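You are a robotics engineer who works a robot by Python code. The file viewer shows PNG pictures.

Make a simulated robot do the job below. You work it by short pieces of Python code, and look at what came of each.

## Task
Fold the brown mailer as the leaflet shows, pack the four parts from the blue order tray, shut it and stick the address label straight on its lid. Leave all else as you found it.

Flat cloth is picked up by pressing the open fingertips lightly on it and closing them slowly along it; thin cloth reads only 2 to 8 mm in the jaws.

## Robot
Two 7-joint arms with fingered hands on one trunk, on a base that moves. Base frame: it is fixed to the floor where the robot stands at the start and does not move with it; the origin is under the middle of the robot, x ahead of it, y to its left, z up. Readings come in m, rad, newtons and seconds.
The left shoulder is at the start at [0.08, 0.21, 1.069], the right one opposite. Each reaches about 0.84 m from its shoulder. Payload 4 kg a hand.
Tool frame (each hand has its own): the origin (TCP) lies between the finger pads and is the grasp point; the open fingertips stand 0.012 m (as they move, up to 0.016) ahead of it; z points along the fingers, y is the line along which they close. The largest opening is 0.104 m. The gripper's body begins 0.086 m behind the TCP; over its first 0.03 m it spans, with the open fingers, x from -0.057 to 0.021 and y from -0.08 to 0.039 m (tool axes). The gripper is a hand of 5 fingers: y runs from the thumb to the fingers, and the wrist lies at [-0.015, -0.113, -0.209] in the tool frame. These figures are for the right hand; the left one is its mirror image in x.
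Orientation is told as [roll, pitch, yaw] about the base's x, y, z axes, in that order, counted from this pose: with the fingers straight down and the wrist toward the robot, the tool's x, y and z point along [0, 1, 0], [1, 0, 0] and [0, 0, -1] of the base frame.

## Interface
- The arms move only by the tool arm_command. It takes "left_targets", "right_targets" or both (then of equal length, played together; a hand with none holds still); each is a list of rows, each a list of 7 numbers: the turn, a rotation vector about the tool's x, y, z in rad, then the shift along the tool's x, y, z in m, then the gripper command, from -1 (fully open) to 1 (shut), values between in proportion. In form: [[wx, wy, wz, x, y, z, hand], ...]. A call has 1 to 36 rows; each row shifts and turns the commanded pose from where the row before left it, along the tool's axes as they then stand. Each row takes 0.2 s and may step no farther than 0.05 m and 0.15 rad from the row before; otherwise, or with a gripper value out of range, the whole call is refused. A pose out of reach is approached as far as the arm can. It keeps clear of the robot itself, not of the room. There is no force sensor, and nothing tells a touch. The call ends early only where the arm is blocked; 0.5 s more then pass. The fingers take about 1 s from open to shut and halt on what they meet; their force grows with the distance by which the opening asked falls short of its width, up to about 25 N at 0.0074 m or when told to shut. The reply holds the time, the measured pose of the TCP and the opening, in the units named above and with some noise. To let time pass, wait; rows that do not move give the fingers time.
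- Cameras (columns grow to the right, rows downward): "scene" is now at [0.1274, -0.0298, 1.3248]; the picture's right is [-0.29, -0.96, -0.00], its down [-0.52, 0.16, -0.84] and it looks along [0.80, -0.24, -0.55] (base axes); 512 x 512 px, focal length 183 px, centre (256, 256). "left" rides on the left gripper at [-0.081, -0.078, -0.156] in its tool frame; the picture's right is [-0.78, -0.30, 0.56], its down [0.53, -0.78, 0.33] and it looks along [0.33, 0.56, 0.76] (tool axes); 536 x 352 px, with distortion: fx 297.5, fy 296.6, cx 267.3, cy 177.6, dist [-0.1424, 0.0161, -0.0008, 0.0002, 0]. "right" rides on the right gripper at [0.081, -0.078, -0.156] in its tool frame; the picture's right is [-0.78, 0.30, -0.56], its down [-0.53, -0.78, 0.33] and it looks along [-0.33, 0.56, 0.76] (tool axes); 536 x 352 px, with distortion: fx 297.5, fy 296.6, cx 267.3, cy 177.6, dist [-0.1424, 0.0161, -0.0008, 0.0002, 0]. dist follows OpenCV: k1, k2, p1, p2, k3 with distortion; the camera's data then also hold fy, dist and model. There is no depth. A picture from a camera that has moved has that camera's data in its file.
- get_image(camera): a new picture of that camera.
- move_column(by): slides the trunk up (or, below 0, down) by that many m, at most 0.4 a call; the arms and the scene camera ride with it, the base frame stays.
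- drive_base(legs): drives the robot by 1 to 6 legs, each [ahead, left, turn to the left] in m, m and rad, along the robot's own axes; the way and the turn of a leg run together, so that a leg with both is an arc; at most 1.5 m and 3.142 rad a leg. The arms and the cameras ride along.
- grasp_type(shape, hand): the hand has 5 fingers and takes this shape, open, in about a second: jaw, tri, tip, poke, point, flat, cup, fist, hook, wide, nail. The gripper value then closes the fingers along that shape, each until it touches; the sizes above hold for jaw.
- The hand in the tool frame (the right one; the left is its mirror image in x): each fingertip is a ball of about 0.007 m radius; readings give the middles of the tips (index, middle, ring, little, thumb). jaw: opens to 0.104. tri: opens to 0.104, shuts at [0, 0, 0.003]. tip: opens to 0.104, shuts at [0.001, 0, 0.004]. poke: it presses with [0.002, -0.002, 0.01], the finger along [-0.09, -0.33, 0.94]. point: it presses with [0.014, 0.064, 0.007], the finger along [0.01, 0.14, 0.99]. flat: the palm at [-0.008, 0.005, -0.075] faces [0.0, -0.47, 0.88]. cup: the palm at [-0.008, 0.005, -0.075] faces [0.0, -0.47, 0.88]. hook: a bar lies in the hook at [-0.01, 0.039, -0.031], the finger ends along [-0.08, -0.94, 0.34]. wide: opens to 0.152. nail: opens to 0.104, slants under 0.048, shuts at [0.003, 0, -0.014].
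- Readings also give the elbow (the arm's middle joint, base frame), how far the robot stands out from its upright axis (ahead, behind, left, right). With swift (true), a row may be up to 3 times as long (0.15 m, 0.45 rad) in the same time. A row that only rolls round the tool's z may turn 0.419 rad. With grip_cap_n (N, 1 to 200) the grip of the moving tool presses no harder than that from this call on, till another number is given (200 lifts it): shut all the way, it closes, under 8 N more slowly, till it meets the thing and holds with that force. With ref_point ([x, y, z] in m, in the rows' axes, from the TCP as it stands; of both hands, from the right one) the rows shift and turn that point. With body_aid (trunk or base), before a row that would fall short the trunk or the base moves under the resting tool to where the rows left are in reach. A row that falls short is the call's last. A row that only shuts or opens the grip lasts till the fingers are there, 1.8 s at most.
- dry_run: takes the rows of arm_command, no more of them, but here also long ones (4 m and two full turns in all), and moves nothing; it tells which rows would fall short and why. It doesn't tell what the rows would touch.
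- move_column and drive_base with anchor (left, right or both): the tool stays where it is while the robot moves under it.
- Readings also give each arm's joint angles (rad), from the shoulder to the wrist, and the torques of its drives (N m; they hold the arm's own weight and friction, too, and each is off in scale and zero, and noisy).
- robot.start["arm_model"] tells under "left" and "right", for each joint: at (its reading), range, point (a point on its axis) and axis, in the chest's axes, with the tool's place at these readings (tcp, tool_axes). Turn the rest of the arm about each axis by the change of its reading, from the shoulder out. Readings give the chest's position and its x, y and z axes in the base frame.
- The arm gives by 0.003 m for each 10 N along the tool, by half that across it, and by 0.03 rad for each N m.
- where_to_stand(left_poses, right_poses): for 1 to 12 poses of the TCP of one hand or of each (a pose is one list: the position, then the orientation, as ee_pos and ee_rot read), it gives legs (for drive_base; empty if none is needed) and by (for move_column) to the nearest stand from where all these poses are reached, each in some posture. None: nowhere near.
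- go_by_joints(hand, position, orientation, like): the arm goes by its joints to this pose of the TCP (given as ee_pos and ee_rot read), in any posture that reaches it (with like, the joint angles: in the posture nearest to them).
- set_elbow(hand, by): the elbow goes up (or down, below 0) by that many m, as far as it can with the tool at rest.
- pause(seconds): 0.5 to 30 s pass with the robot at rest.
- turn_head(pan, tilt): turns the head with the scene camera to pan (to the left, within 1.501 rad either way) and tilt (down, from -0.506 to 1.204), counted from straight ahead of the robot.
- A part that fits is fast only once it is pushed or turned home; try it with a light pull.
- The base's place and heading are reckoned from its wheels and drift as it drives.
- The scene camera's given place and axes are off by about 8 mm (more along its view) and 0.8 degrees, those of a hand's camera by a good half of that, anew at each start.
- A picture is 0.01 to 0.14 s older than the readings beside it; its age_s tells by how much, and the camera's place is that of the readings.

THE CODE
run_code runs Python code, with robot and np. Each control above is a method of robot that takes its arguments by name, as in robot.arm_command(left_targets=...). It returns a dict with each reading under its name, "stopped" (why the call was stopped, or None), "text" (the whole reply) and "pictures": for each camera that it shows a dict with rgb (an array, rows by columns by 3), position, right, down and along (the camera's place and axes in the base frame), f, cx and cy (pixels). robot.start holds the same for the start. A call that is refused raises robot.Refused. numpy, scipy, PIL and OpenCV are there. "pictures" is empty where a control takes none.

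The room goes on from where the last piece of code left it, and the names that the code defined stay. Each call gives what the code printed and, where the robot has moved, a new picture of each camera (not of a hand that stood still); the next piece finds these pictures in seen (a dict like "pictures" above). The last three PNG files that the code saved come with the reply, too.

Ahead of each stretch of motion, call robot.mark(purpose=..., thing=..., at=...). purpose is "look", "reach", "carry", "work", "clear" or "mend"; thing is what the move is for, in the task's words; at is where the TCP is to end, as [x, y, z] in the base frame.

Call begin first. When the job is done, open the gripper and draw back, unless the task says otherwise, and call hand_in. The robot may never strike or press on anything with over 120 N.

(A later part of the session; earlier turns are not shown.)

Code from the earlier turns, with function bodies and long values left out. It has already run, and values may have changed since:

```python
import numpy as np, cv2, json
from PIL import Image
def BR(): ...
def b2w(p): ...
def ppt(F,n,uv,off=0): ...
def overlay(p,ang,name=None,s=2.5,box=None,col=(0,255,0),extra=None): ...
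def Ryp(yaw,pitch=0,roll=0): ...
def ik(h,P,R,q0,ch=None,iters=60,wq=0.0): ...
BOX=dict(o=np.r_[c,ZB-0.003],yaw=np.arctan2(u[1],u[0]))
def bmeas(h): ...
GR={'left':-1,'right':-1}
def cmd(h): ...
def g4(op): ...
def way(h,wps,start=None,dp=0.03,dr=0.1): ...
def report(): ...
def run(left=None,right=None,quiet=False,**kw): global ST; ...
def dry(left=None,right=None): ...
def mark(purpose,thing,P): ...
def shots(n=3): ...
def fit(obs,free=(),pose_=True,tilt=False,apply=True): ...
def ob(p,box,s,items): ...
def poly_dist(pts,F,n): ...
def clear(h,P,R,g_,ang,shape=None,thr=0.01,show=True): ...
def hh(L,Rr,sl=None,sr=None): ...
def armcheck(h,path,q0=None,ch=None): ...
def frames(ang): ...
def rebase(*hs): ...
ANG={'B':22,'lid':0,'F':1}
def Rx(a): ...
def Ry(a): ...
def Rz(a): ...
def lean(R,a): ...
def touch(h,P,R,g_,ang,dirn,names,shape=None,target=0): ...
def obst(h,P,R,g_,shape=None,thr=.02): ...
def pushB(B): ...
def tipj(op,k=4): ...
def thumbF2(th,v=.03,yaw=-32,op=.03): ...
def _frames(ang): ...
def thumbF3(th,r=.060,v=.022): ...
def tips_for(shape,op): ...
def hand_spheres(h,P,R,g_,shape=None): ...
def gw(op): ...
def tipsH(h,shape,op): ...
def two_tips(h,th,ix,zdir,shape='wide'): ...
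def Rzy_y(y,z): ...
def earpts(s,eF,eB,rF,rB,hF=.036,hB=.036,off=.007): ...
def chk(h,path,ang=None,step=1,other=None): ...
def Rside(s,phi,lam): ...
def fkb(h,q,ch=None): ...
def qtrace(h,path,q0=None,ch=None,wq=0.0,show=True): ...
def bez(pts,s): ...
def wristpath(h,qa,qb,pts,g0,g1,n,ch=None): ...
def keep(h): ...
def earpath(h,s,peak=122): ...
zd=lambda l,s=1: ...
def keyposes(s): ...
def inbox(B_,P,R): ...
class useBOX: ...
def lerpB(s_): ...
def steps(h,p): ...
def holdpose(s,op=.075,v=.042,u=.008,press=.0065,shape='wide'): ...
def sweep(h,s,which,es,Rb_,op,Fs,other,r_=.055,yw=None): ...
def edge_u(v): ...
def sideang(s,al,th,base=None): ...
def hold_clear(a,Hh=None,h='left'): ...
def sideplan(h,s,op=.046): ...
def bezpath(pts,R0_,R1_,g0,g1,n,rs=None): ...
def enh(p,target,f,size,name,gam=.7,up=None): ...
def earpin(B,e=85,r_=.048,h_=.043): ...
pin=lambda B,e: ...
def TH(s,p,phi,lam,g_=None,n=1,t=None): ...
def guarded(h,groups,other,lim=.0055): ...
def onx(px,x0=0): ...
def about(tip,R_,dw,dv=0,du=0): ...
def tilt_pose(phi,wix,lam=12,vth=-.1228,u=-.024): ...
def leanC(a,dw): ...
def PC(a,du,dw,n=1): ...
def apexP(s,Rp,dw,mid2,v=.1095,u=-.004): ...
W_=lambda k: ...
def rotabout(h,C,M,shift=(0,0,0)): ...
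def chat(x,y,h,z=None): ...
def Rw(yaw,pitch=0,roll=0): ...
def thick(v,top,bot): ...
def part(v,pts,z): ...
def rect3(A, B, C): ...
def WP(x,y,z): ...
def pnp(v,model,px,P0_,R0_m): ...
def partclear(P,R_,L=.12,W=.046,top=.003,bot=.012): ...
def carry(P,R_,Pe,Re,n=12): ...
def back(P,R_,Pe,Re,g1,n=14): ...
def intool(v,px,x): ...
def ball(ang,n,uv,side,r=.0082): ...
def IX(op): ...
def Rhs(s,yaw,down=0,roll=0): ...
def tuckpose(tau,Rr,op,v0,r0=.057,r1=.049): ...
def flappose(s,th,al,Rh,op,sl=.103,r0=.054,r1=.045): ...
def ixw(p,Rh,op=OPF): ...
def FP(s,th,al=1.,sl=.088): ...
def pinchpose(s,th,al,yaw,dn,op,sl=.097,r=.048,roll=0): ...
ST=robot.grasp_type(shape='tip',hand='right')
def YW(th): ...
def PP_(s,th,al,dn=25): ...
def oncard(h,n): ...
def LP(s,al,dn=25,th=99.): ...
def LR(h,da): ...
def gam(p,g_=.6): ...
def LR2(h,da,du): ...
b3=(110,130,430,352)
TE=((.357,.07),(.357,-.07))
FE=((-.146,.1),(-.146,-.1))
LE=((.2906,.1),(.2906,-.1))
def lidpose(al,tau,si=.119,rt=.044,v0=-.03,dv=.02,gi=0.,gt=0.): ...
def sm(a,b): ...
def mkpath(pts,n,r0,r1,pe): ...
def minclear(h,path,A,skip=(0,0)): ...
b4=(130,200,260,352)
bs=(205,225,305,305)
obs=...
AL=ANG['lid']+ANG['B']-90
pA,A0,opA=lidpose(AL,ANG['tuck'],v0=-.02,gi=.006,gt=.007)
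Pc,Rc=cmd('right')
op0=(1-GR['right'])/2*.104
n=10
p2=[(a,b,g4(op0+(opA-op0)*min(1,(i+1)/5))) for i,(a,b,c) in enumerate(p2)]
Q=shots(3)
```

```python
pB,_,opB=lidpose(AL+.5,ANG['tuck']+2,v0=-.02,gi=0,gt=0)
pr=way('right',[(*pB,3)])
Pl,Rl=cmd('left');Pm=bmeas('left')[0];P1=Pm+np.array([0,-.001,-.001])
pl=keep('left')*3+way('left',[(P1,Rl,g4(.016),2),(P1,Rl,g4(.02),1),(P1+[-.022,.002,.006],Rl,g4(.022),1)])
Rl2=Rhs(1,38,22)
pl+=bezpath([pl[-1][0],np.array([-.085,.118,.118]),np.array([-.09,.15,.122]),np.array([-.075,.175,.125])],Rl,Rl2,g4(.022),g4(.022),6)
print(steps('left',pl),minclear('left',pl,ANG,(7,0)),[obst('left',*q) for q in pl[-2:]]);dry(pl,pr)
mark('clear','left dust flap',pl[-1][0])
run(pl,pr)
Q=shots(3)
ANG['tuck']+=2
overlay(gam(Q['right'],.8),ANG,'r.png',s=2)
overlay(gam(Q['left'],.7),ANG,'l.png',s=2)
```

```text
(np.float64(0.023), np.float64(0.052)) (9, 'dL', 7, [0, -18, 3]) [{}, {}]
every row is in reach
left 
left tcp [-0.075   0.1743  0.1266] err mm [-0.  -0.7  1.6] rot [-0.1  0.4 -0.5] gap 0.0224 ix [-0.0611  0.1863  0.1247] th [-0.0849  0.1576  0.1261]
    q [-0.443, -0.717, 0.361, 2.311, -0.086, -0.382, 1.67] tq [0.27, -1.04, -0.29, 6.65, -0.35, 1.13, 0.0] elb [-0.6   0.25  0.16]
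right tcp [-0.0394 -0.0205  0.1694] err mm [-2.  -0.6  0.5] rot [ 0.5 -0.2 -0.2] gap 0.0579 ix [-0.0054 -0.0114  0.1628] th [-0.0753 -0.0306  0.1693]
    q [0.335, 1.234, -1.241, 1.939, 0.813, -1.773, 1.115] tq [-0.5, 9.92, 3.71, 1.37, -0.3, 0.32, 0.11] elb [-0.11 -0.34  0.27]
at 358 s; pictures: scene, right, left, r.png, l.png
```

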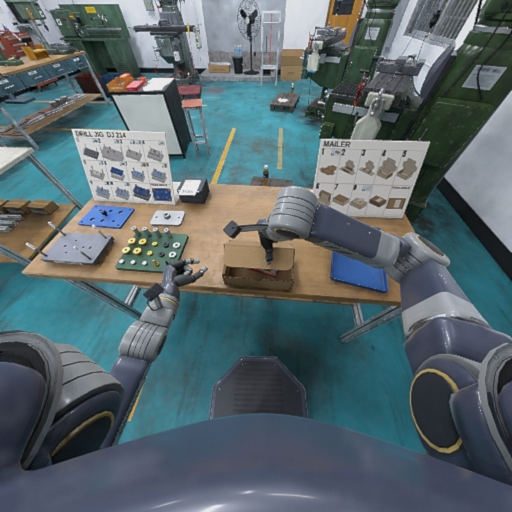

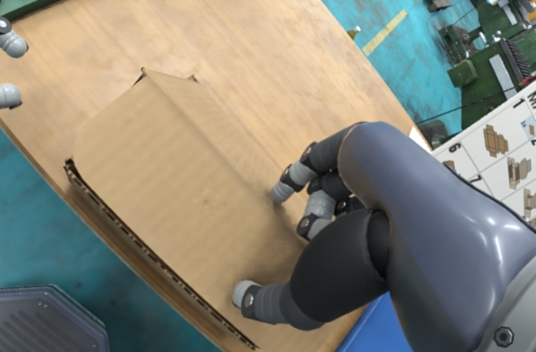

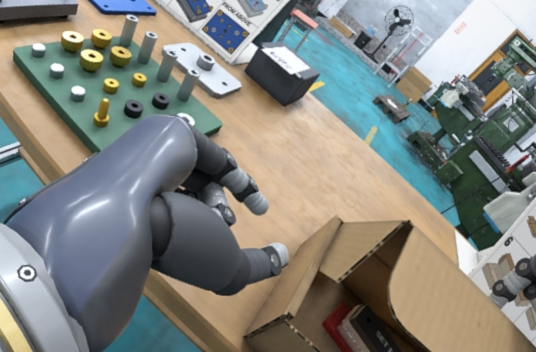

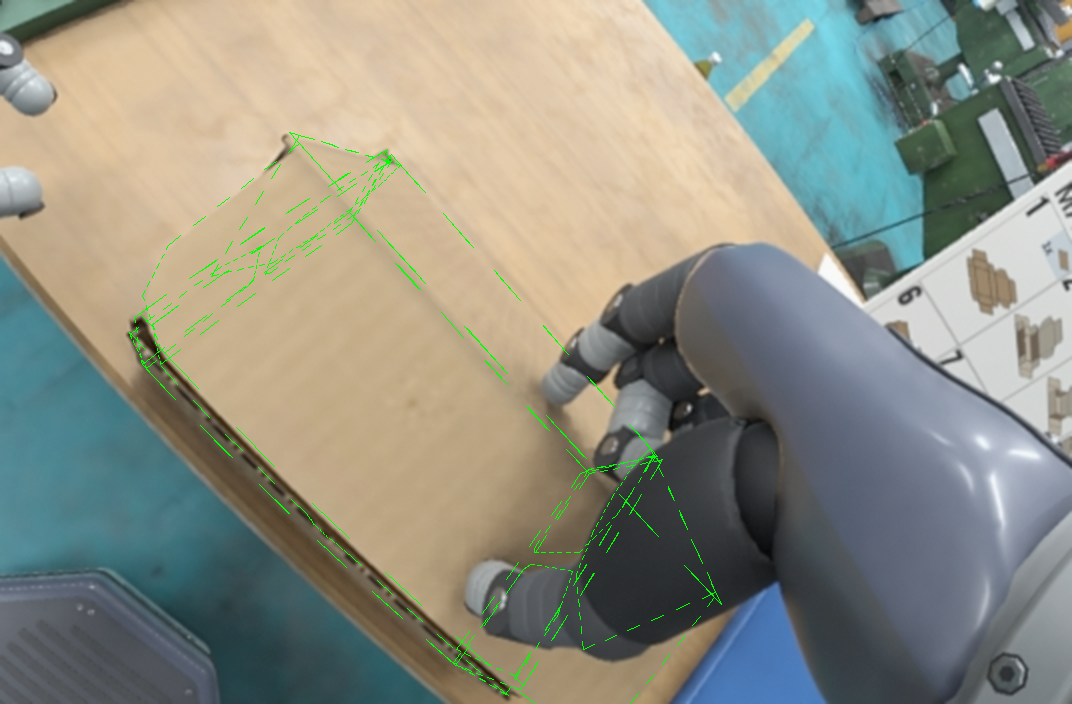

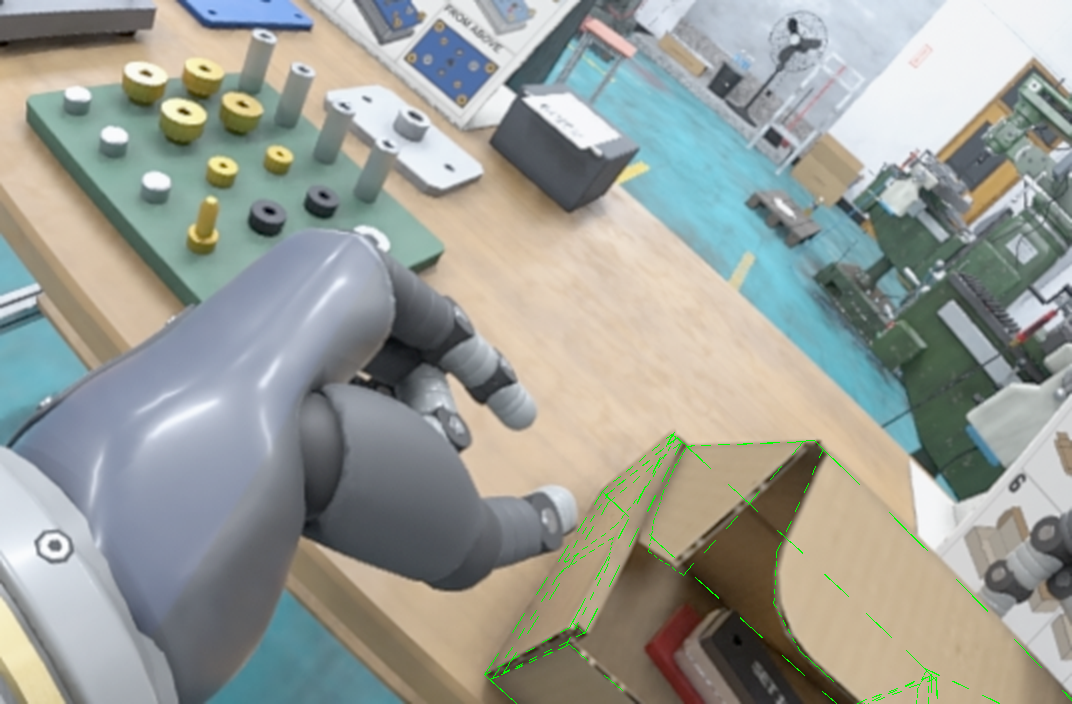

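```python
seq=[(45.5,68),(46.5,74),(47.5,80),(49,86),(50.5,91),(52,96),(53.5,100),(55,103),(55.5,104),(55.5,104)]
pr=[]
for al,tau in seq:
    p,A,op=lidpose(al,tau,v0=-.02,si=.121,rt=.045);pr.append((p[0]+[.0005,0,0],p[1],g4(op-.0006)))
print(steps('right',pr));dry(keep('left'),pr)
mark('work','mailer tuck',pr[-1][0])
run(keep('left'),pr)
ANG.update(A)
Q=shots(3)
overlay(gam(Q['right'],.8),ANG,'r.png',s=2)
bl=(220,190,536,352)
a=overlay(gam(Q['left'],.65),None,None,s=4,box=bl);b=overlay(gam(Q['left'],.65),ANG,None,s=4,box=bl);Image.fromarray(np.vstack([a,b])).save('l.png')
```

```text
(np.float64(0.005), np.float64(0.093))
every row is in reach
left 
left tcp [-0.0746  0.175   0.1244] err mm [ 0.4 -0.  -0.6] rot [-0.1  0.3 -0.4] gap 0.0224 ix [-0.0607  0.187   0.1225] th [-0.0844  0.1583  0.1238]
    q [-0.443, -0.712, 0.363, 2.313, -0.086, -0.389, 1.67] tq [-0.08, -1.22, -0.1, 6.52, -0.27, 1.13, -0.03] elb [-0.6   0.25  0.15]
right tcp [-0.0483 -0.0212  0.1339] err mm [-2.8 -0.6 -0. ] rot [ 0.3  0.2 -0.4] gap 0.0486 ix [-0.0216 -0.0103  0.147 ] th [-0.0741 -0.0306  0.1121]
    q [0.661, 1.051, -1.967, 2.253, -0.251, -1.388, 1.447] tq [0.08, 7.47, 3.33, 2.57, -1.04, 0.0, -0.05] elb [-0.17 -0.41  0.22]
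at 360 s; pictures: scene, right, r.png, l.png
```

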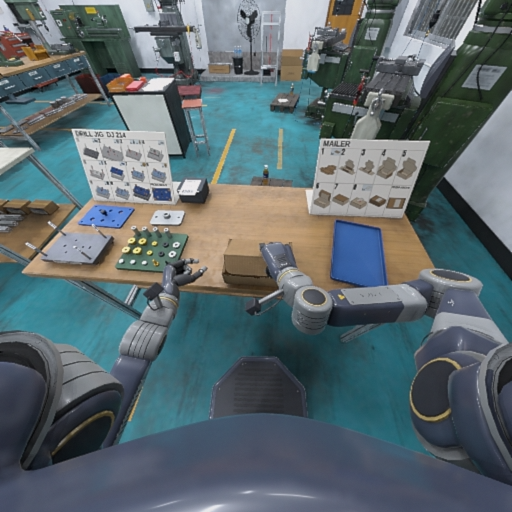

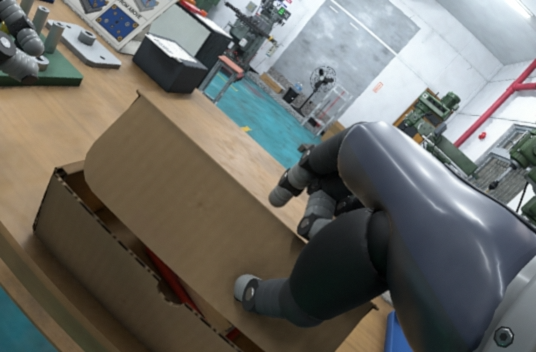

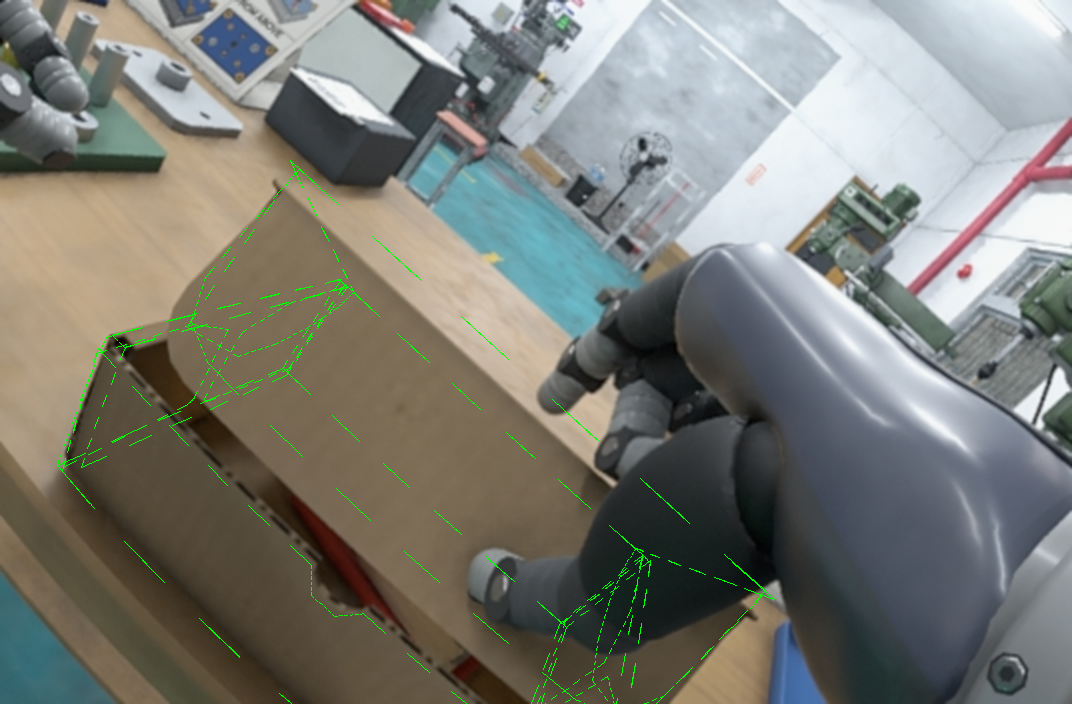

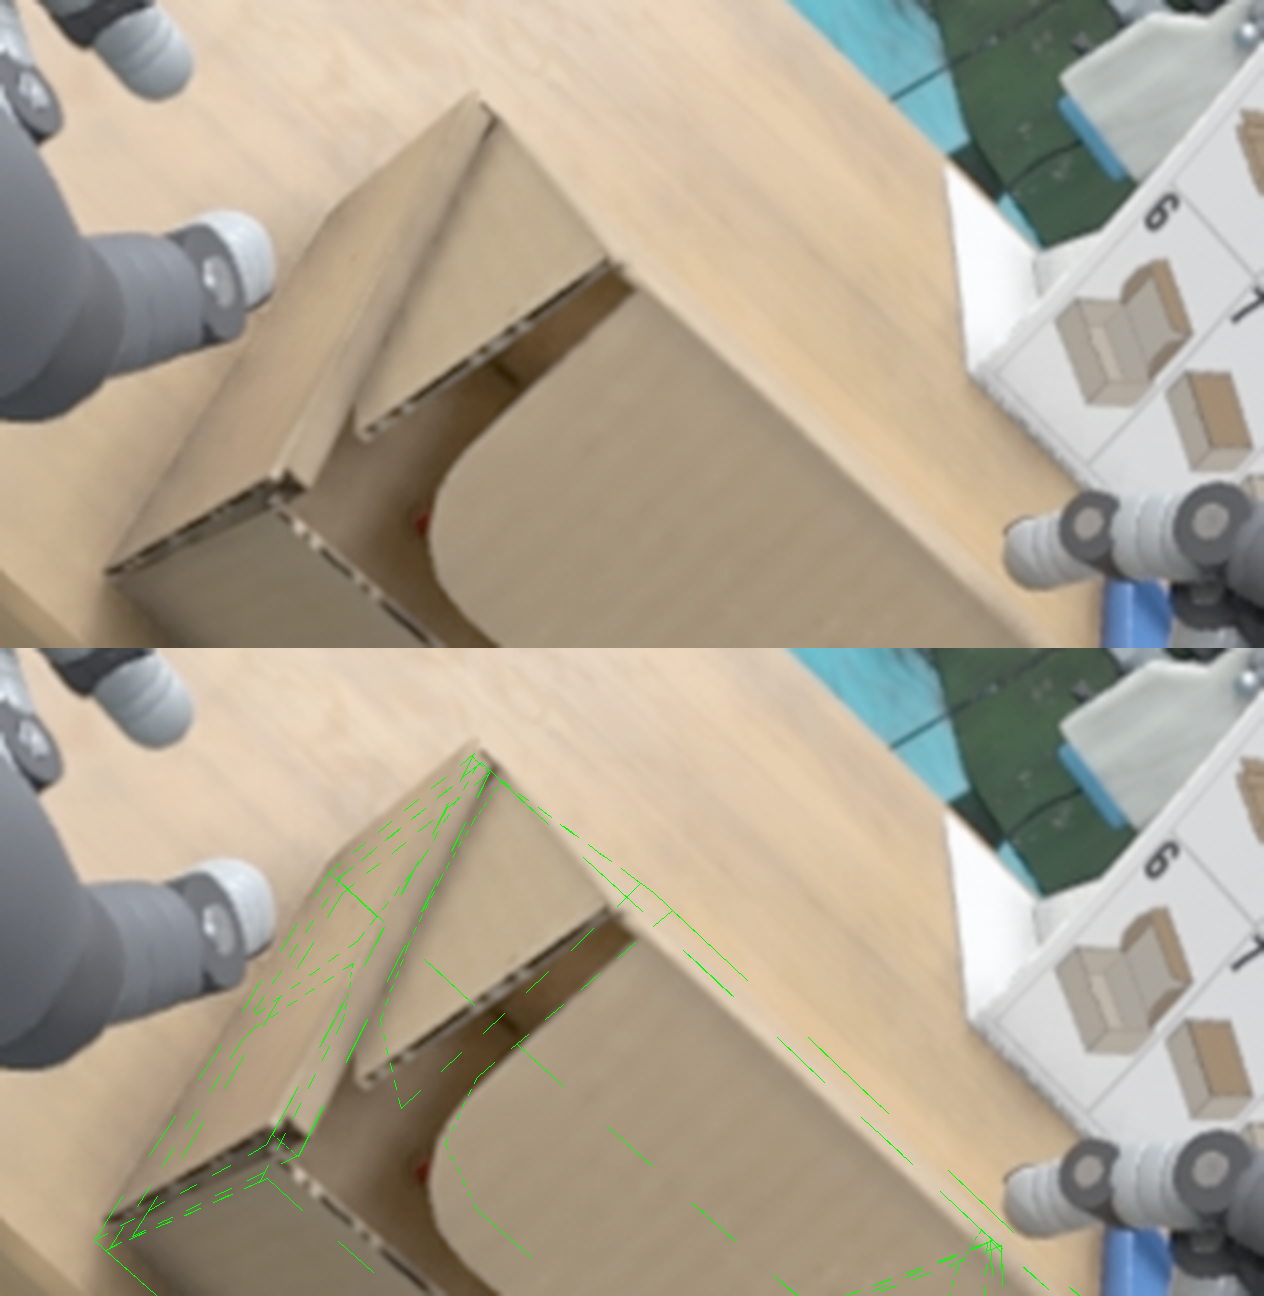

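```python
full=(0,0,536,352)
def obs_now():
    return None
obs=ob(Q['left'],bl,4,[((615,262),'lid',(.2906,.1044),0),((637,286),'lid',(.2906,.1),0),((490,640),'tuck',TE,0),((315,545),'F',FE,0),((425,640),'F',FE,0),((305,487),'TL',(-.0715,.1935),0),((283,470),'TL',(-.0715,.187),0),((108,572),'SL',(-.0746,.1154),0),((477,94),'TL',(.072,.187),0)])
obs+=ob(Q['right'],full,2,[((278,184),'lid',(.2906,.1044),0),((752,617),'lid',(.2906,-.1044),0),((240,440),'tuck',TE,0),((460,645),'tuck',TE,0),((160,395),'F',FE,0),((290,527),'F',FE,0),((440,665),'F',FE,0),((68,462),'SL',(-.0746,.1154),0)])
fit(obs,free=('F','lid','tuck'),tilt=True,apply=False)
fit(obs,free=('F','lid','tuck'),apply=True)
F_=frames(ANG);print('al',ANG['lid']+ANG['B']-90,'tuck tip',np.round(ppt(F_,'tuck',(.357,0),0),4),'F top',np.round(ppt(F_,'F',(-.146,0),0),4),'edge',np.round(ppt(F_,'lid',(.2906,0),0),4));report()
print(clear('right',*bmeas('right'),g4(ST['right_finger_gap']),ANG))
```

```text
shift mm (box) [ 6.5  0.4 -1.2] dyaw 0.05 tilt [ 0.2 -0.5] {'F': np.float64(86.3), 'lid': np.float64(59.1), 'tuck': np.float64(91.8)} res [ 0.6  1.9 -0.4  0.1 -0.5  0.7  0.4  0.3 -0.1 -0.5 -1.1 -1.  -0.   0.
  1.3  0.2 -0.5  0.  -0.7  0.3  0.3 -0.6 -0.4 -0.   0.6 -0.5]
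shift mm (box) [ 5.1 -0.  -0. ] dyaw -0.14 tilt [ 0. -0.] {'F': np.float64(85.6), 'lid': np.float64(59.6), 'tuck': np.float64(92.3)} res [ 0.2  1.8 -0.8  0.  -0.5  0.6  0.2  1.  -0.4  0.2 -1.5 -0.6  0.5  0.2
  1.6 -0.4 -0.9  0.9 -0.8  0.3  0.3 -0.6 -0.3  0.1  0.1 -0.9]
al 59.58984959036087 tuck tip [-0.082   0.      0.0872] F top [-0.08    0.      0.0727] edge [-0.0506  0.      0.1457]
left tcp [-0.0801  0.1748  0.1244] err mm [ 0.4 -0.  -0.6] rot [-0.1  0.3 -0.4] gap 0.0224 ix [-0.0663  0.1869  0.1225] th [-0.0899  0.1581  0.1238]
    q [-0.443, -0.712, 0.363, 2.313, -0.086, -0.389, 1.67] tq [-0.08, -1.22, -0.1, 6.52, -0.27, 1.13, -0.03] elb [-0.6   0.25  0.15]
right tcp [-0.0534 -0.0213  0.1339] err mm [-2.8 -0.6 -0. ] rot [ 0.3  0.2 -0.4] gap 0.0486 ix [-0.0267 -0.0104  0.147 ] th [-0.0791 -0.0308  0.1121]
    q [0.661, 1.051, -1.967, 2.253, -0.251, -1.388, 1.447] tq [0.08, 7.47, 3.33, 2.57, -1.04, 0.0, -0.05] elb [-0.17 -0.41  0.22]
{'lid': (5, [0, 31, 3]), 'tuck': (0, [0, -31, 3])}
at 360 s; pictures: none, as the robot has not moved
```

```python
seq=[(59.6,93),(59.9,95),(60.1,98),(60.3,101),(60.4,104),(60.5,106),(60.5,106)]
pr=[]
for al,tau in seq:
    p,A,op=lidpose(al,tau,v0=-.0205,si=.124,rt=.043,gi=-.0005);pr.append((p[0]+[.0015,0,-.0003],p[1],g4(op-.0018)));print(np.round(pr[-1][0],4),round(op,4),round(np.degrees(np.arcsin(p[1][2,1])),1),clear('right',*p,A))
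print(cmd('right')[0],steps('right',pr));dry(keep('left'),pr)
mark('work','mailer tuck',pr[-1][0])
run(keep('left'),pr)
ANG.update(A)
Q=shots(3)
def both(c,bx_,s,name,g_=.65):
    a=overlay(gam(Q[c],g_),None,None,s=s,box=bx_);b=overlay(gam(Q[c],g_),ANG,None,s=s,box=bx_);Image.fromarray(np.vstack([a,b])).save(name)
both('left',bl,4,'l.png');overlay(gam(Q['right'],.7),ANG,'r.png',s=2)
```

```text
[-0.0529 -0.0211  0.1288] 0.0467 29.6 {'lid': (-1, [0, 31, 3]), 'tuck': (0, [0, -30, 3])}
[-0.0527 -0.0211  0.1276] 0.0462 31.2 {'lid': (-1, [0, 30, 3]), 'tuck': (0, [0, -30, 3])}
[-0.052  -0.0212  0.1264] 0.0454 33.3 {'lid': (-1, [0, 29, 3]), 'tuck': (-1, [0, -30, 3])}
[-0.0512 -0.0212  0.1254] 0.0446 35.4 {'lid': (-1, [0, 29, 3]), 'tuck': (0, [0, -29, 3])}
[-0.0504 -0.0213  0.1245] 0.0438 37.4 {'lid': (-1, [0, 29, 3]), 'tuck': (0, [0, -29, 3])}
[-0.0498 -0.0213  0.1239] 0.0432 38.7 {'lid': (-1, [0, 29, 3]), 'tuck': (0, [0, -29, 3])}
[-0.0498 -0.0213  0.1239] 0.0432 38.7 {'lid': (-1, [0, 29, 3]), 'tuck': (0, [0, -29, 3])}
[-0.05050939 -0.02071389  0.13390698] (np.float64(0.006), np.float64(0.04))
every row is in reach
left 
left tcp [-0.0805  0.1748  0.1245] err mm [ 0.1 -0.1 -0.5] rot [-0.1  0.3 -0.4] gap 0.0224 ix [-0.0666  0.1869  0.1227] th [-0.0903  0.158   0.1239]
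    q [-0.443, -0.712, 0.363, 2.313, -0.086, -0.389, 1.67] tq [0.27, -1.06, -0.14, 6.13, -0.26, 1.07, -0.04] elb [-0.6   0.25  0.15]
right tcp [-0.0552 -0.0194  0.1261] err mm [-5.4  1.9  2.1] rot [0.4 0.3 0. ] gap 0.042 ix [-0.0332 -0.0087  0.1404] th [-0.075  -0.0287  0.1046]
    q [0.771, 1.049, -2.159, 2.224, -0.525, -1.241, 1.578] tq [0.95, 7.46, 3.26, 2.46, -1.0, -0.37, -0.04] elb [-0.19 -0.43  0.23]
at 362 s; pictures: scene, right, l.png, r.png
```

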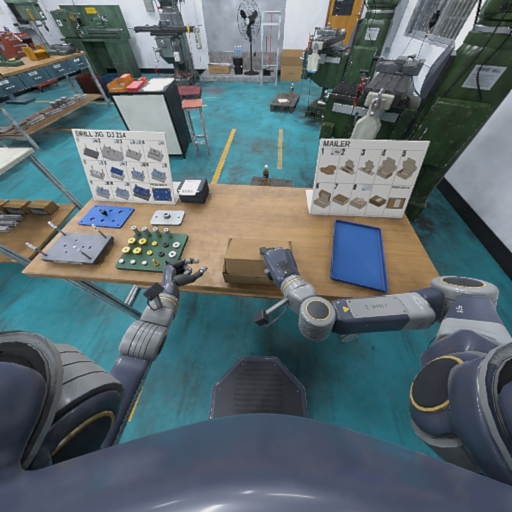

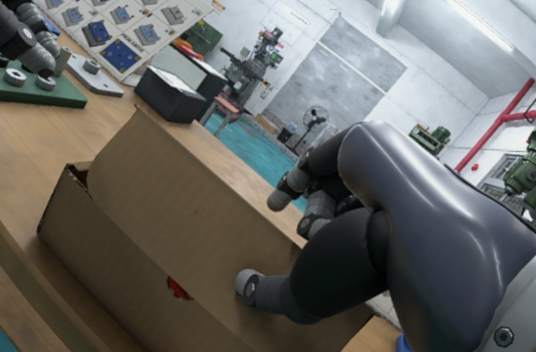

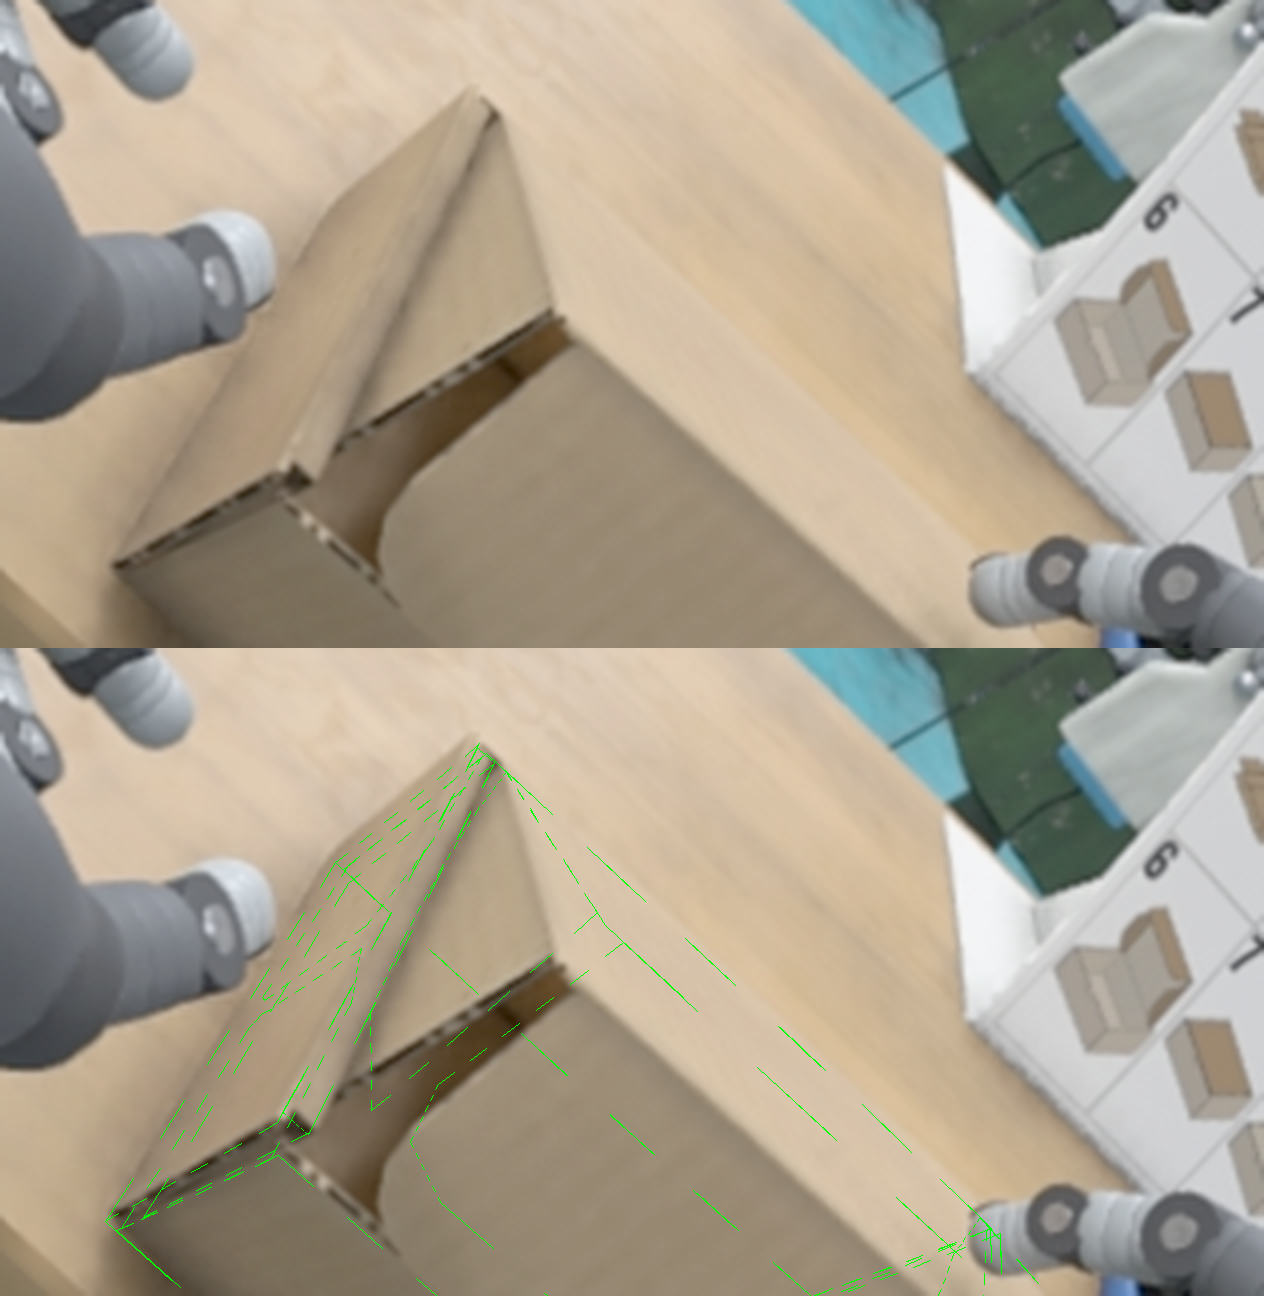

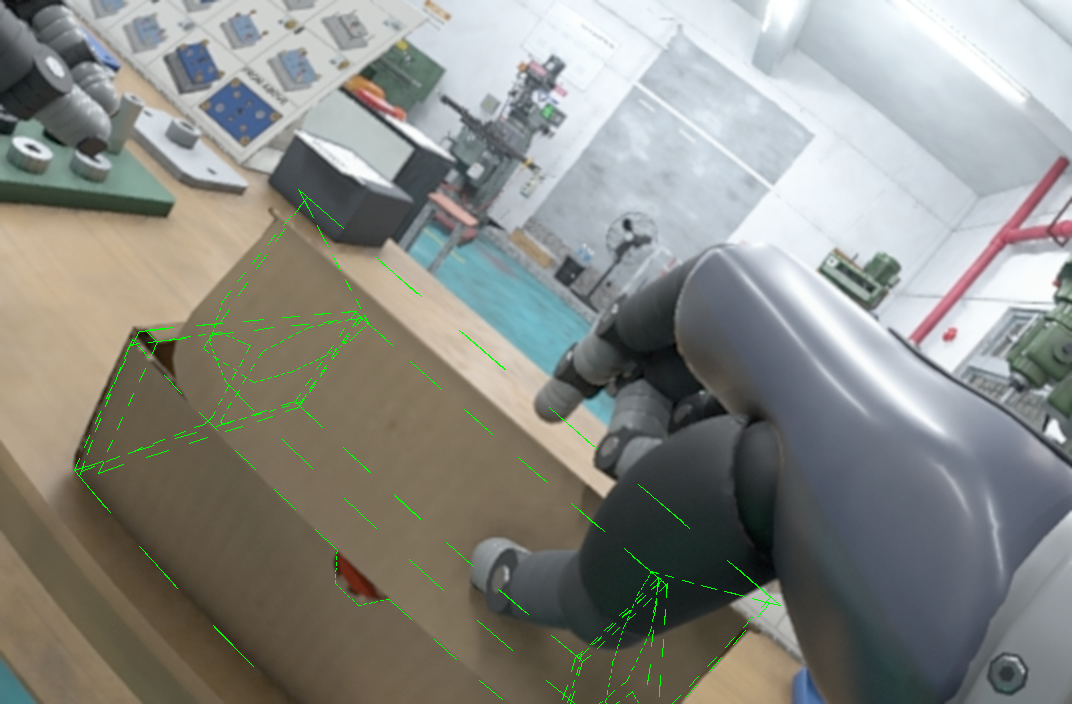

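```python
ANG.update(lid=65,tuck=92)
obs=ob(Q['left'],bl,4,[((560,320),'lid',(.2906,.1044),0),((577,340),'lid',(.2906,.1),0),((890,620),'lid',LE,0),((315,530),'F',FE,0),((390,597),'F',FE,0),((313,480),'TL',(-.0715,.1935),0),((290,463),'TL',(-.0715,.187),0),((115,567),'SL',(-.0746,.1154),0),((475,88),'TL',(.072,.187),0),((500,410),'tuck',((.2906,.1),(.337,.1)),0),((430,465),'tuck',((.2906,.1),(.337,.1)),0)])
obs+=ob(Q['right'],full,2,[((272,210),'lid',(.2906,.1044),0),((745,632),'lid',(.2906,-.1044),0),((345,560),'tuck',TE,0),((380,592),'tuck',TE,0),((150,357),'F',FE,0),((178,388),'F',FE,0),((76,463),'SL',(-.0746,.1154),0),((137,328),'TL',(-.0715,.187),0)])
fit(obs,free=('F','lid','tuck'),tilt=True,apply=False)
fit(obs,free=('F','lid','tuck'),apply=True)
F_=frames(ANG);print('al',ANG['lid']+ANG['B']-90,'tuck tip',np.round(ppt(F_,'tuck',(.357,0),0),4),'F top',np.round(ppt(F_,'F',(-.146,0),0),4),'edge',np.round(ppt(F_,'lid',(.2906,0),0),4));report()
print(clear('right',*bmeas('right'),g4(ST['right_finger_gap']),ANG))
Q=shots(8)
overlay(gam(Q['left'],.6),None,'l.png',s=12,box=(275,290,355,352))
overlay(gam(Q['right'],.5),None,'r.png',s=6,box=(50,140,250,330))
```

```text
shift mm (box) [ 4.7  4.7 -0.1] dyaw 1.98 tilt [ 1.1 -1. ] {'F': np.float64(86.1), 'lid': np.float64(65.2), 'tuck': np.float64(93.6)} res [-0.   1.4  0.2  0.5 -0.8 -0.8 -0.3 -1.1  0.3 -1.7 -0.6 -3.1 -0.8 -1.1
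 -1.6 -0.6 -0.2  0.5  0.   2.2 -0.1 -0.1 -0.2  0.4  0.8 -0.9  0.7  4.3
 -0.3]
shift mm (box) [2.5 1.8 0. ] dyaw 1.04 tilt [ 0. -0.] {'F': np.float64(86.0), 'lid': np.float64(65.4), 'tuck': np.float64(93.0)} res [-1.9  0.3 -1.6 -0.7 -0.6 -0.7 -0.3 -1.2  0.2 -1.8 -0.8 -2.5  0.9 -1.3
  1.1 -1.8 -1.   0.   1.3  4.8 -1.6 -0.5 -0.6  0.3  0.8 -0.5  3.   4.9
  0.8]
al 65.34501972982983 tuck tip [-0.0819  0.      0.0711] F top [-0.0796  0.      0.0727] edge [-0.0574  0.      0.1328]
left tcp [-0.0798  0.1744  0.1245] err mm [ 0.1 -0.1 -0.5] rot [-0.1  0.3 -0.4] gap 0.0224 ix [-0.0657  0.1863  0.1227] th [-0.0899  0.1579  0.1239]
    q [-0.443, -0.712, 0.363, 2.313, -0.086, -0.389, 1.67] tq [0.27, -1.06, -0.14, 6.13, -0.26, 1.07, -0.04] elb [-0.6   0.26  0.15]
right tcp [-0.0581 -0.0202  0.1261] err mm [-5.3  2.   2.1] rot [0.4 0.3 0. ] gap 0.042 ix [-0.0359 -0.0098  0.1404] th [-0.0781 -0.0291  0.1046]
    q [0.771, 1.049, -2.159, 2.224, -0.525, -1.241, 1.578] tq [0.95, 7.46, 3.26, 2.46, -1.0, -0.37, -0.04] elb [-0.2  -0.43  0.23]
{'lid': (8, [0, 28, 3]), 'tuck': (-1, [0, -28, 3])}
at 362 s; pictures: l.png, r.png
```

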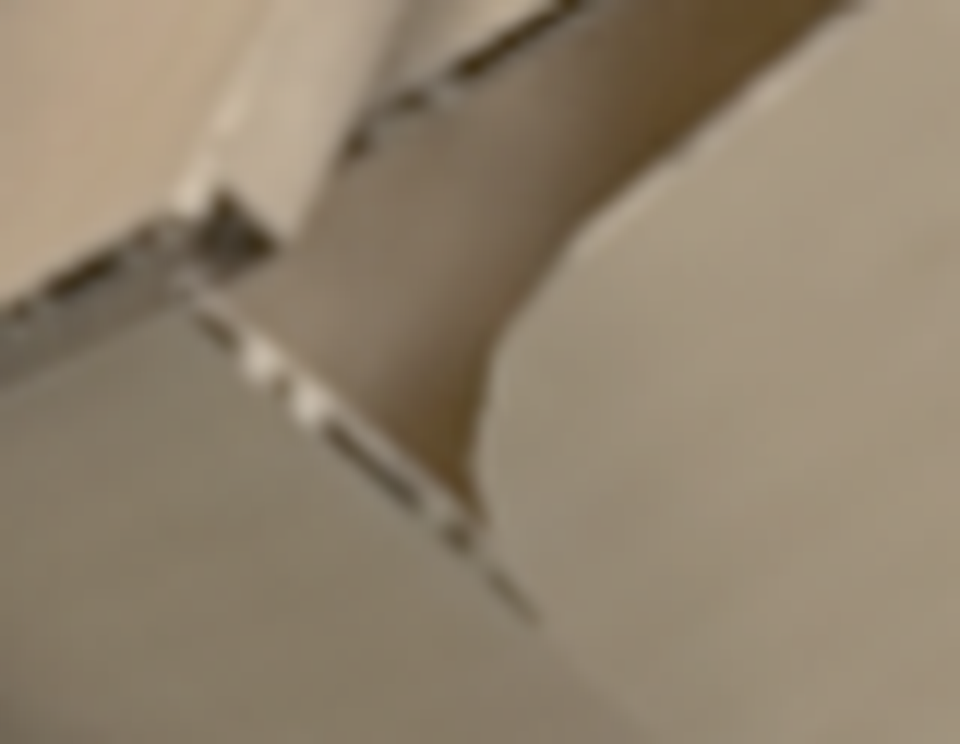

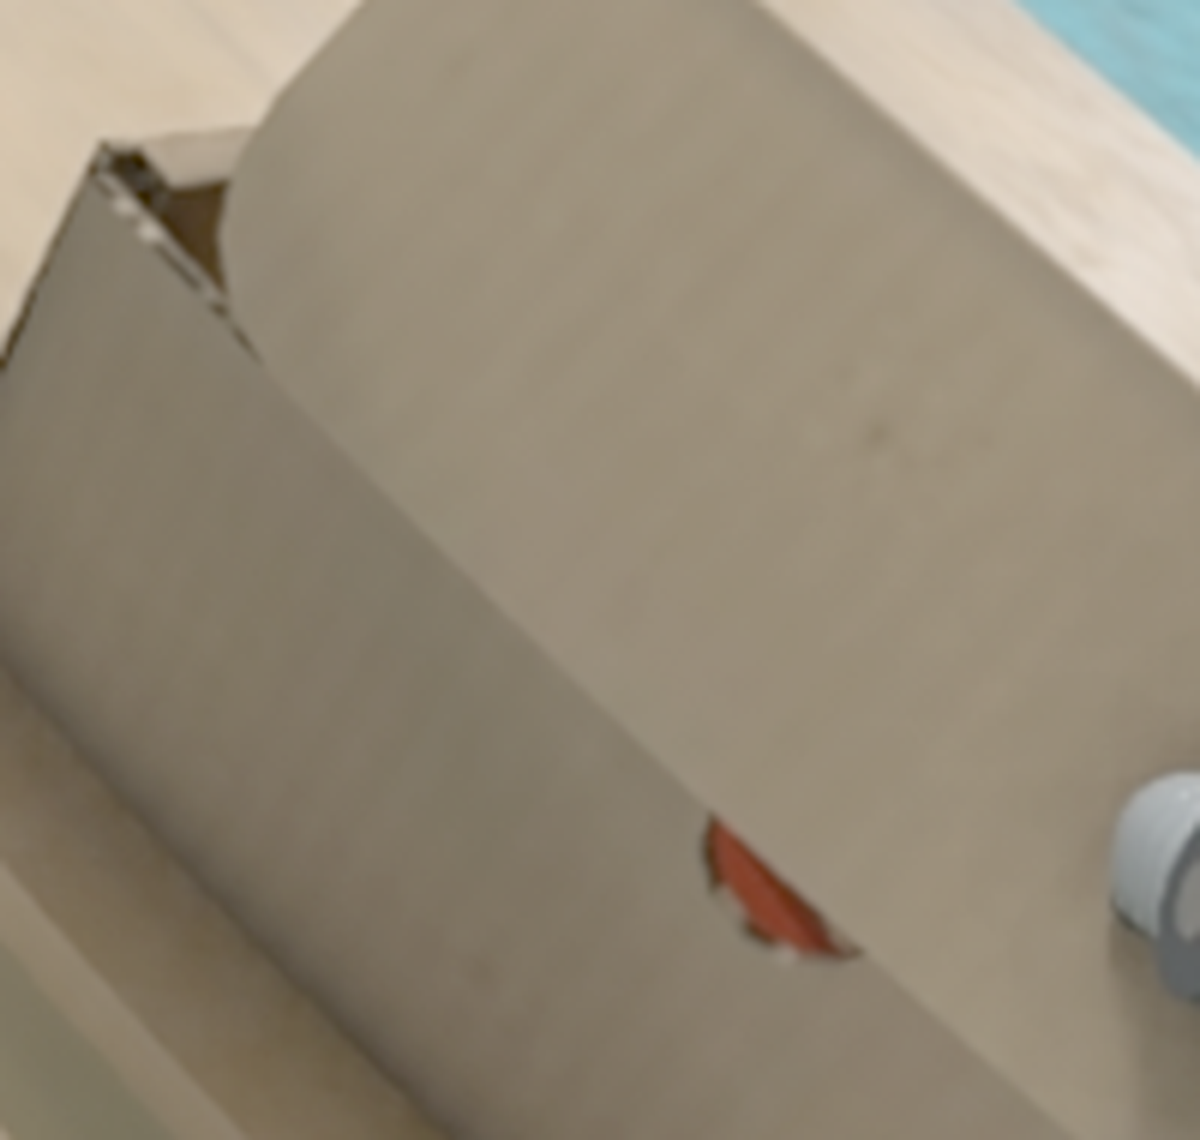

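```python
print(ANG['B'],BOX)
OR=(*bmeas('right'),GR['right'])
res=[]
for yaw in (0,-20,-40,-60):
  for pitch in (-15,0,15):
    for roll in (0,-20,-40):
        Rl=Ryp(yaw,pitch,roll)
        P=np.array([.10,.005,.052])
        sp,rad=hand_spheres('left',P,Rl,1.);d=poly_dist(sp,frames(ANG),'B')-rad
        for k in range(3):
            P[0]-=d.min();sp,rad=hand_spheres('left',P,Rl,1.);d=poly_dist(sp,frames(ANG),'B')-rad
        c=clear('left',P,Rl,1.,ANG,thr=.03)
        q,e,m,el=ik('left',b2w(P),BR()@Rl,np.array(ST['left_joint angles']),None,wq=.15)
        print(yaw,pitch,roll,np.round(Rl[:,2],2),np.round(P,3),'B',c['B'],'lid',c.get('lid'),'tab',c.get('table',[99])[0],'hh',hh((P,Rl,1.),OR),'e %.3f m %.2f'%(e,m),np.round(q,1))
```

```text
89.9399406724763 {'o': array([ 0.66637787, -0.27937999,  0.84990399]), 'yaw': np.float64(-0.020956296719624897)}
0 -15 0 [-0.26  0.   -0.97] [0.102 0.005 0.052] B (0, [0, -21, -16]) lid (0, [0, -21, -16]) tab 99 hh 85 e 0.000 m 0.53 [-0.7  1.   0.7  1.1 -0.6 -1.5  0. ]
0 -15 -20 [-0.26 -0.33 -0.91] [0.102 0.005 0.052] B (0, [0, -21, -16]) lid (0, [0, -21, -16]) tab 99 hh 96 e 0.352 m 0.00 [-1.9 -0.9  1.8  1.7  0.8 -1.3  1. ]
0 -15 -40 [-0.26 -0.62 -0.74] [0.102 0.005 0.052] B (0, [0, -23, -22]) lid (0, [0, -23, -22]) tab 99 hh 112 e 0.279 m 0.03 [-1.8 -0.7  1.8  1.6  1.1 -1.   0.7]
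0 0 0 [ 0.  0. -1.] [0.109 0.005 0.052] B (0, [0, -23, -22]) lid (0, [0, -23, -22]) tab 99 hh 40 e 0.000 m 0.73 [-0.8  0.8  0.7  1.3 -0.5 -1.3  0.1]
0 0 -20 [ 0.   -0.34 -0.94] [0.109 0.005 0.052] B (0, [0, -25, -28]) lid (0, [0, -25, -28]) tab 99 hh 56 e 0.000 m 0.75 [-0.8  0.7  0.9  1.4 -0.2 -1.3 -0. ]
0 0 -40 [ 0.   -0.64 -0.77] [0.112 0.005 0.052] B (0, [0, -26, -35]) lid (0, [0, -26, -35]) tab 99 hh 74 e 0.260 m 0.00 [-1.9 -0.9  1.5  1.6  0.8 -0.6  1.1]
0 15 0 [ 0.26  0.   -0.97] [0.119 0.005 0.052] B (0, [0, -26, -35]) lid (0, [0, -26, -35]) tab 99 hh -1 e 0.000 m 0.98 [-0.8  0.6  0.5  1.4 -0.5 -1.   0.2]
0 15 -20 [ 0.26 -0.33 -0.91] [0.12  0.005 0.052] B (0, [0, -28, -41]) lid (0, [0, -28, -41]) tab 99 hh 19 e 0.000 m 1.04 [-0.8  0.5  0.7  1.5 -0.1 -1.   0.2]
0 15 -40 [ 0.26 -0.62 -0.74] [0.125 0.005 0.052] B (-1, [0, -30, -47]) lid (-1, [0, -30, -47]) tab 99 hh 36 e 0.000 m 1.04 [-0.8  0.5  0.9  1.5  0.3 -0.9  0. ]
-20 -15 0 [-0.24  0.09 -0.97] [0.101 0.005 0.052] B (0, [0, -21, -16]) lid (0, [0, -21, -16]) tab 99 hh 59 e 0.417 m 0.00 [-1.9 -1.2  1.5  1.7  1.  -1.3  1.1]
-20 -15 -20 [-0.36 -0.22 -0.91] [0.098 0.005 0.052] B (0, [0, -21, -16]) lid (0, [0, -21, -16]) tab 99 hh 91 e 0.331 m 0.00 [-1.9 -1.2  1.5  1.6  1.2 -1.   0.7]
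-20 -15 -40 [-0.46 -0.49 -0.74] [0.096 0.005 0.052] B (0, [0, -21, -16]) lid (1, [0, -21, -16]) tab 99 hh 127 e 0.323 m 0.00 [-1.9 -1.2  1.5  1.4  1.8 -0.8  0.3]
-20 0 0 [ 0.  0. -1.] [0.107 0.005 0.052] B (0, [0, -23, -22]) lid (0, [0, -23, -22]) tab 99 hh 21 e 0.380 m 0.00 [-1.9 -0.8  1.7  1.8  0.5 -1.4  0.8]
-20 0 -20 [-0.12 -0.32 -0.94] [0.105 0.005 0.052] B (0, [0, -23, -22]) lid (0, [0, -23, -22]) tab 99 hh 54 e 0.306 m 0.01 [-1.9 -0.8  1.8  1.7  0.8 -1.1  0.5]
-20 0 -40 [-0.22 -0.6  -0.77] [0.103 0.005 0.052] B (0, [0, -25, -28]) lid (0, [0, -25, -28]) tab 99 hh 98 e 0.257 m 0.02 [-1.8 -1.   1.5  1.5  1.4 -0.6  0.4]
-20 15 0 [ 0.24 -0.09 -0.97] [0.117 0.005 0.052] B (0, [0, -26, -35]) lid (0, [0, -26, -35]) tab 99 hh -12 e 0.000 m 0.96 [-0.9  0.6  0.9  1.5 -0.1 -1.  -0.5]
-20 15 -20 [ 0.13 -0.4  -0.91] [0.115 0.005 0.052] B (0, [0, -26, -35]) lid (0, [0, -26, -35]) tab 99 hh 20 e 0.261 m 0.01 [-1.9 -0.8  1.6  1.7  0.6 -0.7  0.7]
-20 15 -40 [ 0.03 -0.67 -0.74] [0.115 0.005 0.052] B (0, [0, -30, -47]) lid (0, [0, -30, -47]) tab 99 hh 69 e 0.231 m 0.03 [-1.8 -0.6  1.8  1.6  1.1 -0.7  0.2]
-40 -15 0 [-0.2   0.17 -0.97] [0.098 0.005 0.052] B (0, [0, -21, -16]) lid (0, [0, -21, -16]) tab 99 hh 45 e 0.381 m 0.00 [-1.9 -1.2  1.5  1.7  1.  -1.1  0.6]
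-40 -15 -20 [-0.41 -0.09 -0.91] [0.093 0.005 0.052] B (0, [0, -21, -16]) lid (0, [0, -21, -16]) tab 99 hh 91 e 0.359 m 0.00 [-1.9 -1.1  1.5  1.5  1.5 -1.   0.3]
-40 -15 -40 [-0.6  -0.31 -0.74] [0.089 0.005 0.052] B (0, [0, -7, 3]) lid (1, [0, -21, -16]) tab 99 hh 131 e 0.347 m 0.01 [-1.9 -0.9  1.8  1.3  1.7 -1.2 -0. ]
-40 0 0 [ 0.  0. -1.] [0.103 0.005 0.052] B (0, [0, -23, -22]) lid (0, [0, -23, -22]) tab 99 hh 13 e 0.343 m 0.01 [-1.9 -0.8  1.7  1.7  0.7 -1.2  0.3]
-40 0 -20 [-0.22 -0.26 -0.94] [0.099 0.005 0.052] B (0, [0, -23, -22]) lid (0, [0, -23, -22]) tab 99 hh 68 e 0.309 m 0.03 [-1.8 -0.8  1.8  1.6  1.1 -1.1  0.1]
-40 0 -40 [-0.41 -0.49 -0.77] [0.095 0.005 0.052] B (0, [0, -21, -16]) lid (1, [0, -23, -22]) tab 99 hh 122 e 0.317 m 0.00 [-1.9 -1.2  1.4  1.3 -1.   0.7  2.9]
-40 15 0 [ 0.2  -0.17 -0.97] [0.112 0.005 0.052] B (0, [0, -26, -35]) lid (0, [0, -26, -35]) tab 99 hh 1 e 0.276 m 0.01 [-1.9 -0.8  1.6  1.7  0.8 -0.8  0.2]
-40 15 -20 [-0.01 -0.42 -0.91] [0.107 0.005 0.052] B (0, [0, -26, -35]) lid (0, [0, -26, -35]) tab 99 hh 53 e 0.266 m 0.03 [-1.8 -0.7  1.8  1.6  1.1 -0.9 -0.1]
-40 15 -40 [-0.2  -0.64 -0.74] [0.103 0.005 0.052] B (0, [0, -28, -41]) lid (0, [0, -28, -41]) tab 99 hh 103 e 0.274 m 0.02 [-1.8 -1.1  1.3  1.4 -1.   0.5  2.8]
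-60 -15 0 [-0.13  0.22 -0.97] [0.094 0.005 0.052] B (0, [0, -21, -16]) lid (0, [0, -21, -16]) tab 99 hh 36 e 0.363 m 0.02 [-1.8 -0.8  1.8  1.7  0.9 -1.4 -0. ]
-60 -15 -20 [-0.42  0.06 -0.91] [0.087 0.005 0.052] B (0, [0, -21, -16]) lid (0, [0, -21, -16]) tab 99 hh 95 e 0.377 m 0.02 [-1.9 -0.9  1.8  1.4  1.4 -1.2 -0.1]
-60 -15 -40 [-0.67 -0.09 -0.74] [0.088 0.005 0.052] B (0, [0, -7, 3]) lid (6, [0, -21, -16]) tab 99 hh 135 e 0.379 m 0.02 [-1.8 -0.9  1.8  1.2 -1.4  1.3  2.9]
-60 0 0 [ 0.  0. -1.] [0.097 0.005 0.052] B (0, [0, -23, -22]) lid (0, [0, -23, -22]) tab 99 hh 33 e 0.335 m 0.01 [-1.8 -1.1  1.5  1.6  1.2 -0.9 -0. ]
-60 0 -20 [-0.3  -0.17 -0.94] [0.091 0.005 0.052] B (0, [0, -21, -16]) lid (0, [0, -23, -22]) tab 99 hh 89 e 0.327 m 0.02 [-1.9 -0.9  1.8  1.5 -1.7  1.1  2.9]
-60 0 -40 [-0.56 -0.32 -0.77] [0.088 0.005 0.052] B (0, [0, -7, 3]) lid (3, [0, -21, -16]) tab 99 hh 134 e 0.349 m 0.01 [-1.9 -0.9  1.7  1.2 -1.2  1.2  2.7]
-60 15 0 [ 0.13 -0.22 -0.97] [0.103 0.005 0.052] B (0, [0, -26, -35]) lid (0, [0, -26, -35]) tab 99 hh 50 e 0.282 m 0.02 [-1.8 -1.   1.5  1.6  1.3 -0.7 -0.4]
-60 15 -20 [-0.16 -0.39 -0.91] [0.096 0.005 0.052] B (0, [0, -25, -28]) lid (0, [0, -25, -28]) tab 99 hh 90 e 0.286 m 0.01 [-1.9 -0.9  1.6  1.4 -1.4  0.8  2.6]
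-60 15 -40 [-0.41 -0.53 -0.74] [0.092 0.005 0.052] B (0, [0, -21, -16]) lid (2, [0, -25, -28]) tab 99 hh 135 e 0.297 m 0.00 [-1.8 -1.2  1.3  1.3 -0.7  0.8  2.5]
at 362 s; pictures: none, as the robot has not moved
```

```python
Rb=Ryp(0,-3,-22);Pb=np.array([.114,-.003,.052])
Pl,Rl=cmd('left')
n=16
pl=bezpath([Pl,Pl+[.05,.03,.05],np.array([.13,.15,.2]),np.array([.14,0,.16]),Pb],Rl,Rb,GR['left'],1.,n,rs=lambda s_:min(1,s_/.8))
print(steps('left',pl),minclear('left',pl,ANG,(0,2)),clear('left',*pl[-1],ANG,thr=.02),min(hh(q,OR) for q in pl));dry(pl,keep('right'))
armcheck('left',pl)
```

```text
(np.float64(0.026), np.float64(0.095)) (99, None, None) {'B': (6, [0, -25, -28]), 'lid': (6, [0, -25, -28])} 69
left hand would fall short: row 6, 7, 8, 9, 10, 11, 12, 13, 14, 15, 16 (row 6: joint 1 at its end (1 is at the shoulder); short by 0.005 m and 0.017 rad; another posture of the arm reaches the last pose; with body_aid the robot looks for a place from which the rows are in reach)
left 
left ik err 0.0000 margin 0.25 elbow w 0.069 end q [-0.44  0.64  0.28  1.33  0.09 -1.3   0.23]
at 362 s; pictures: scene
```

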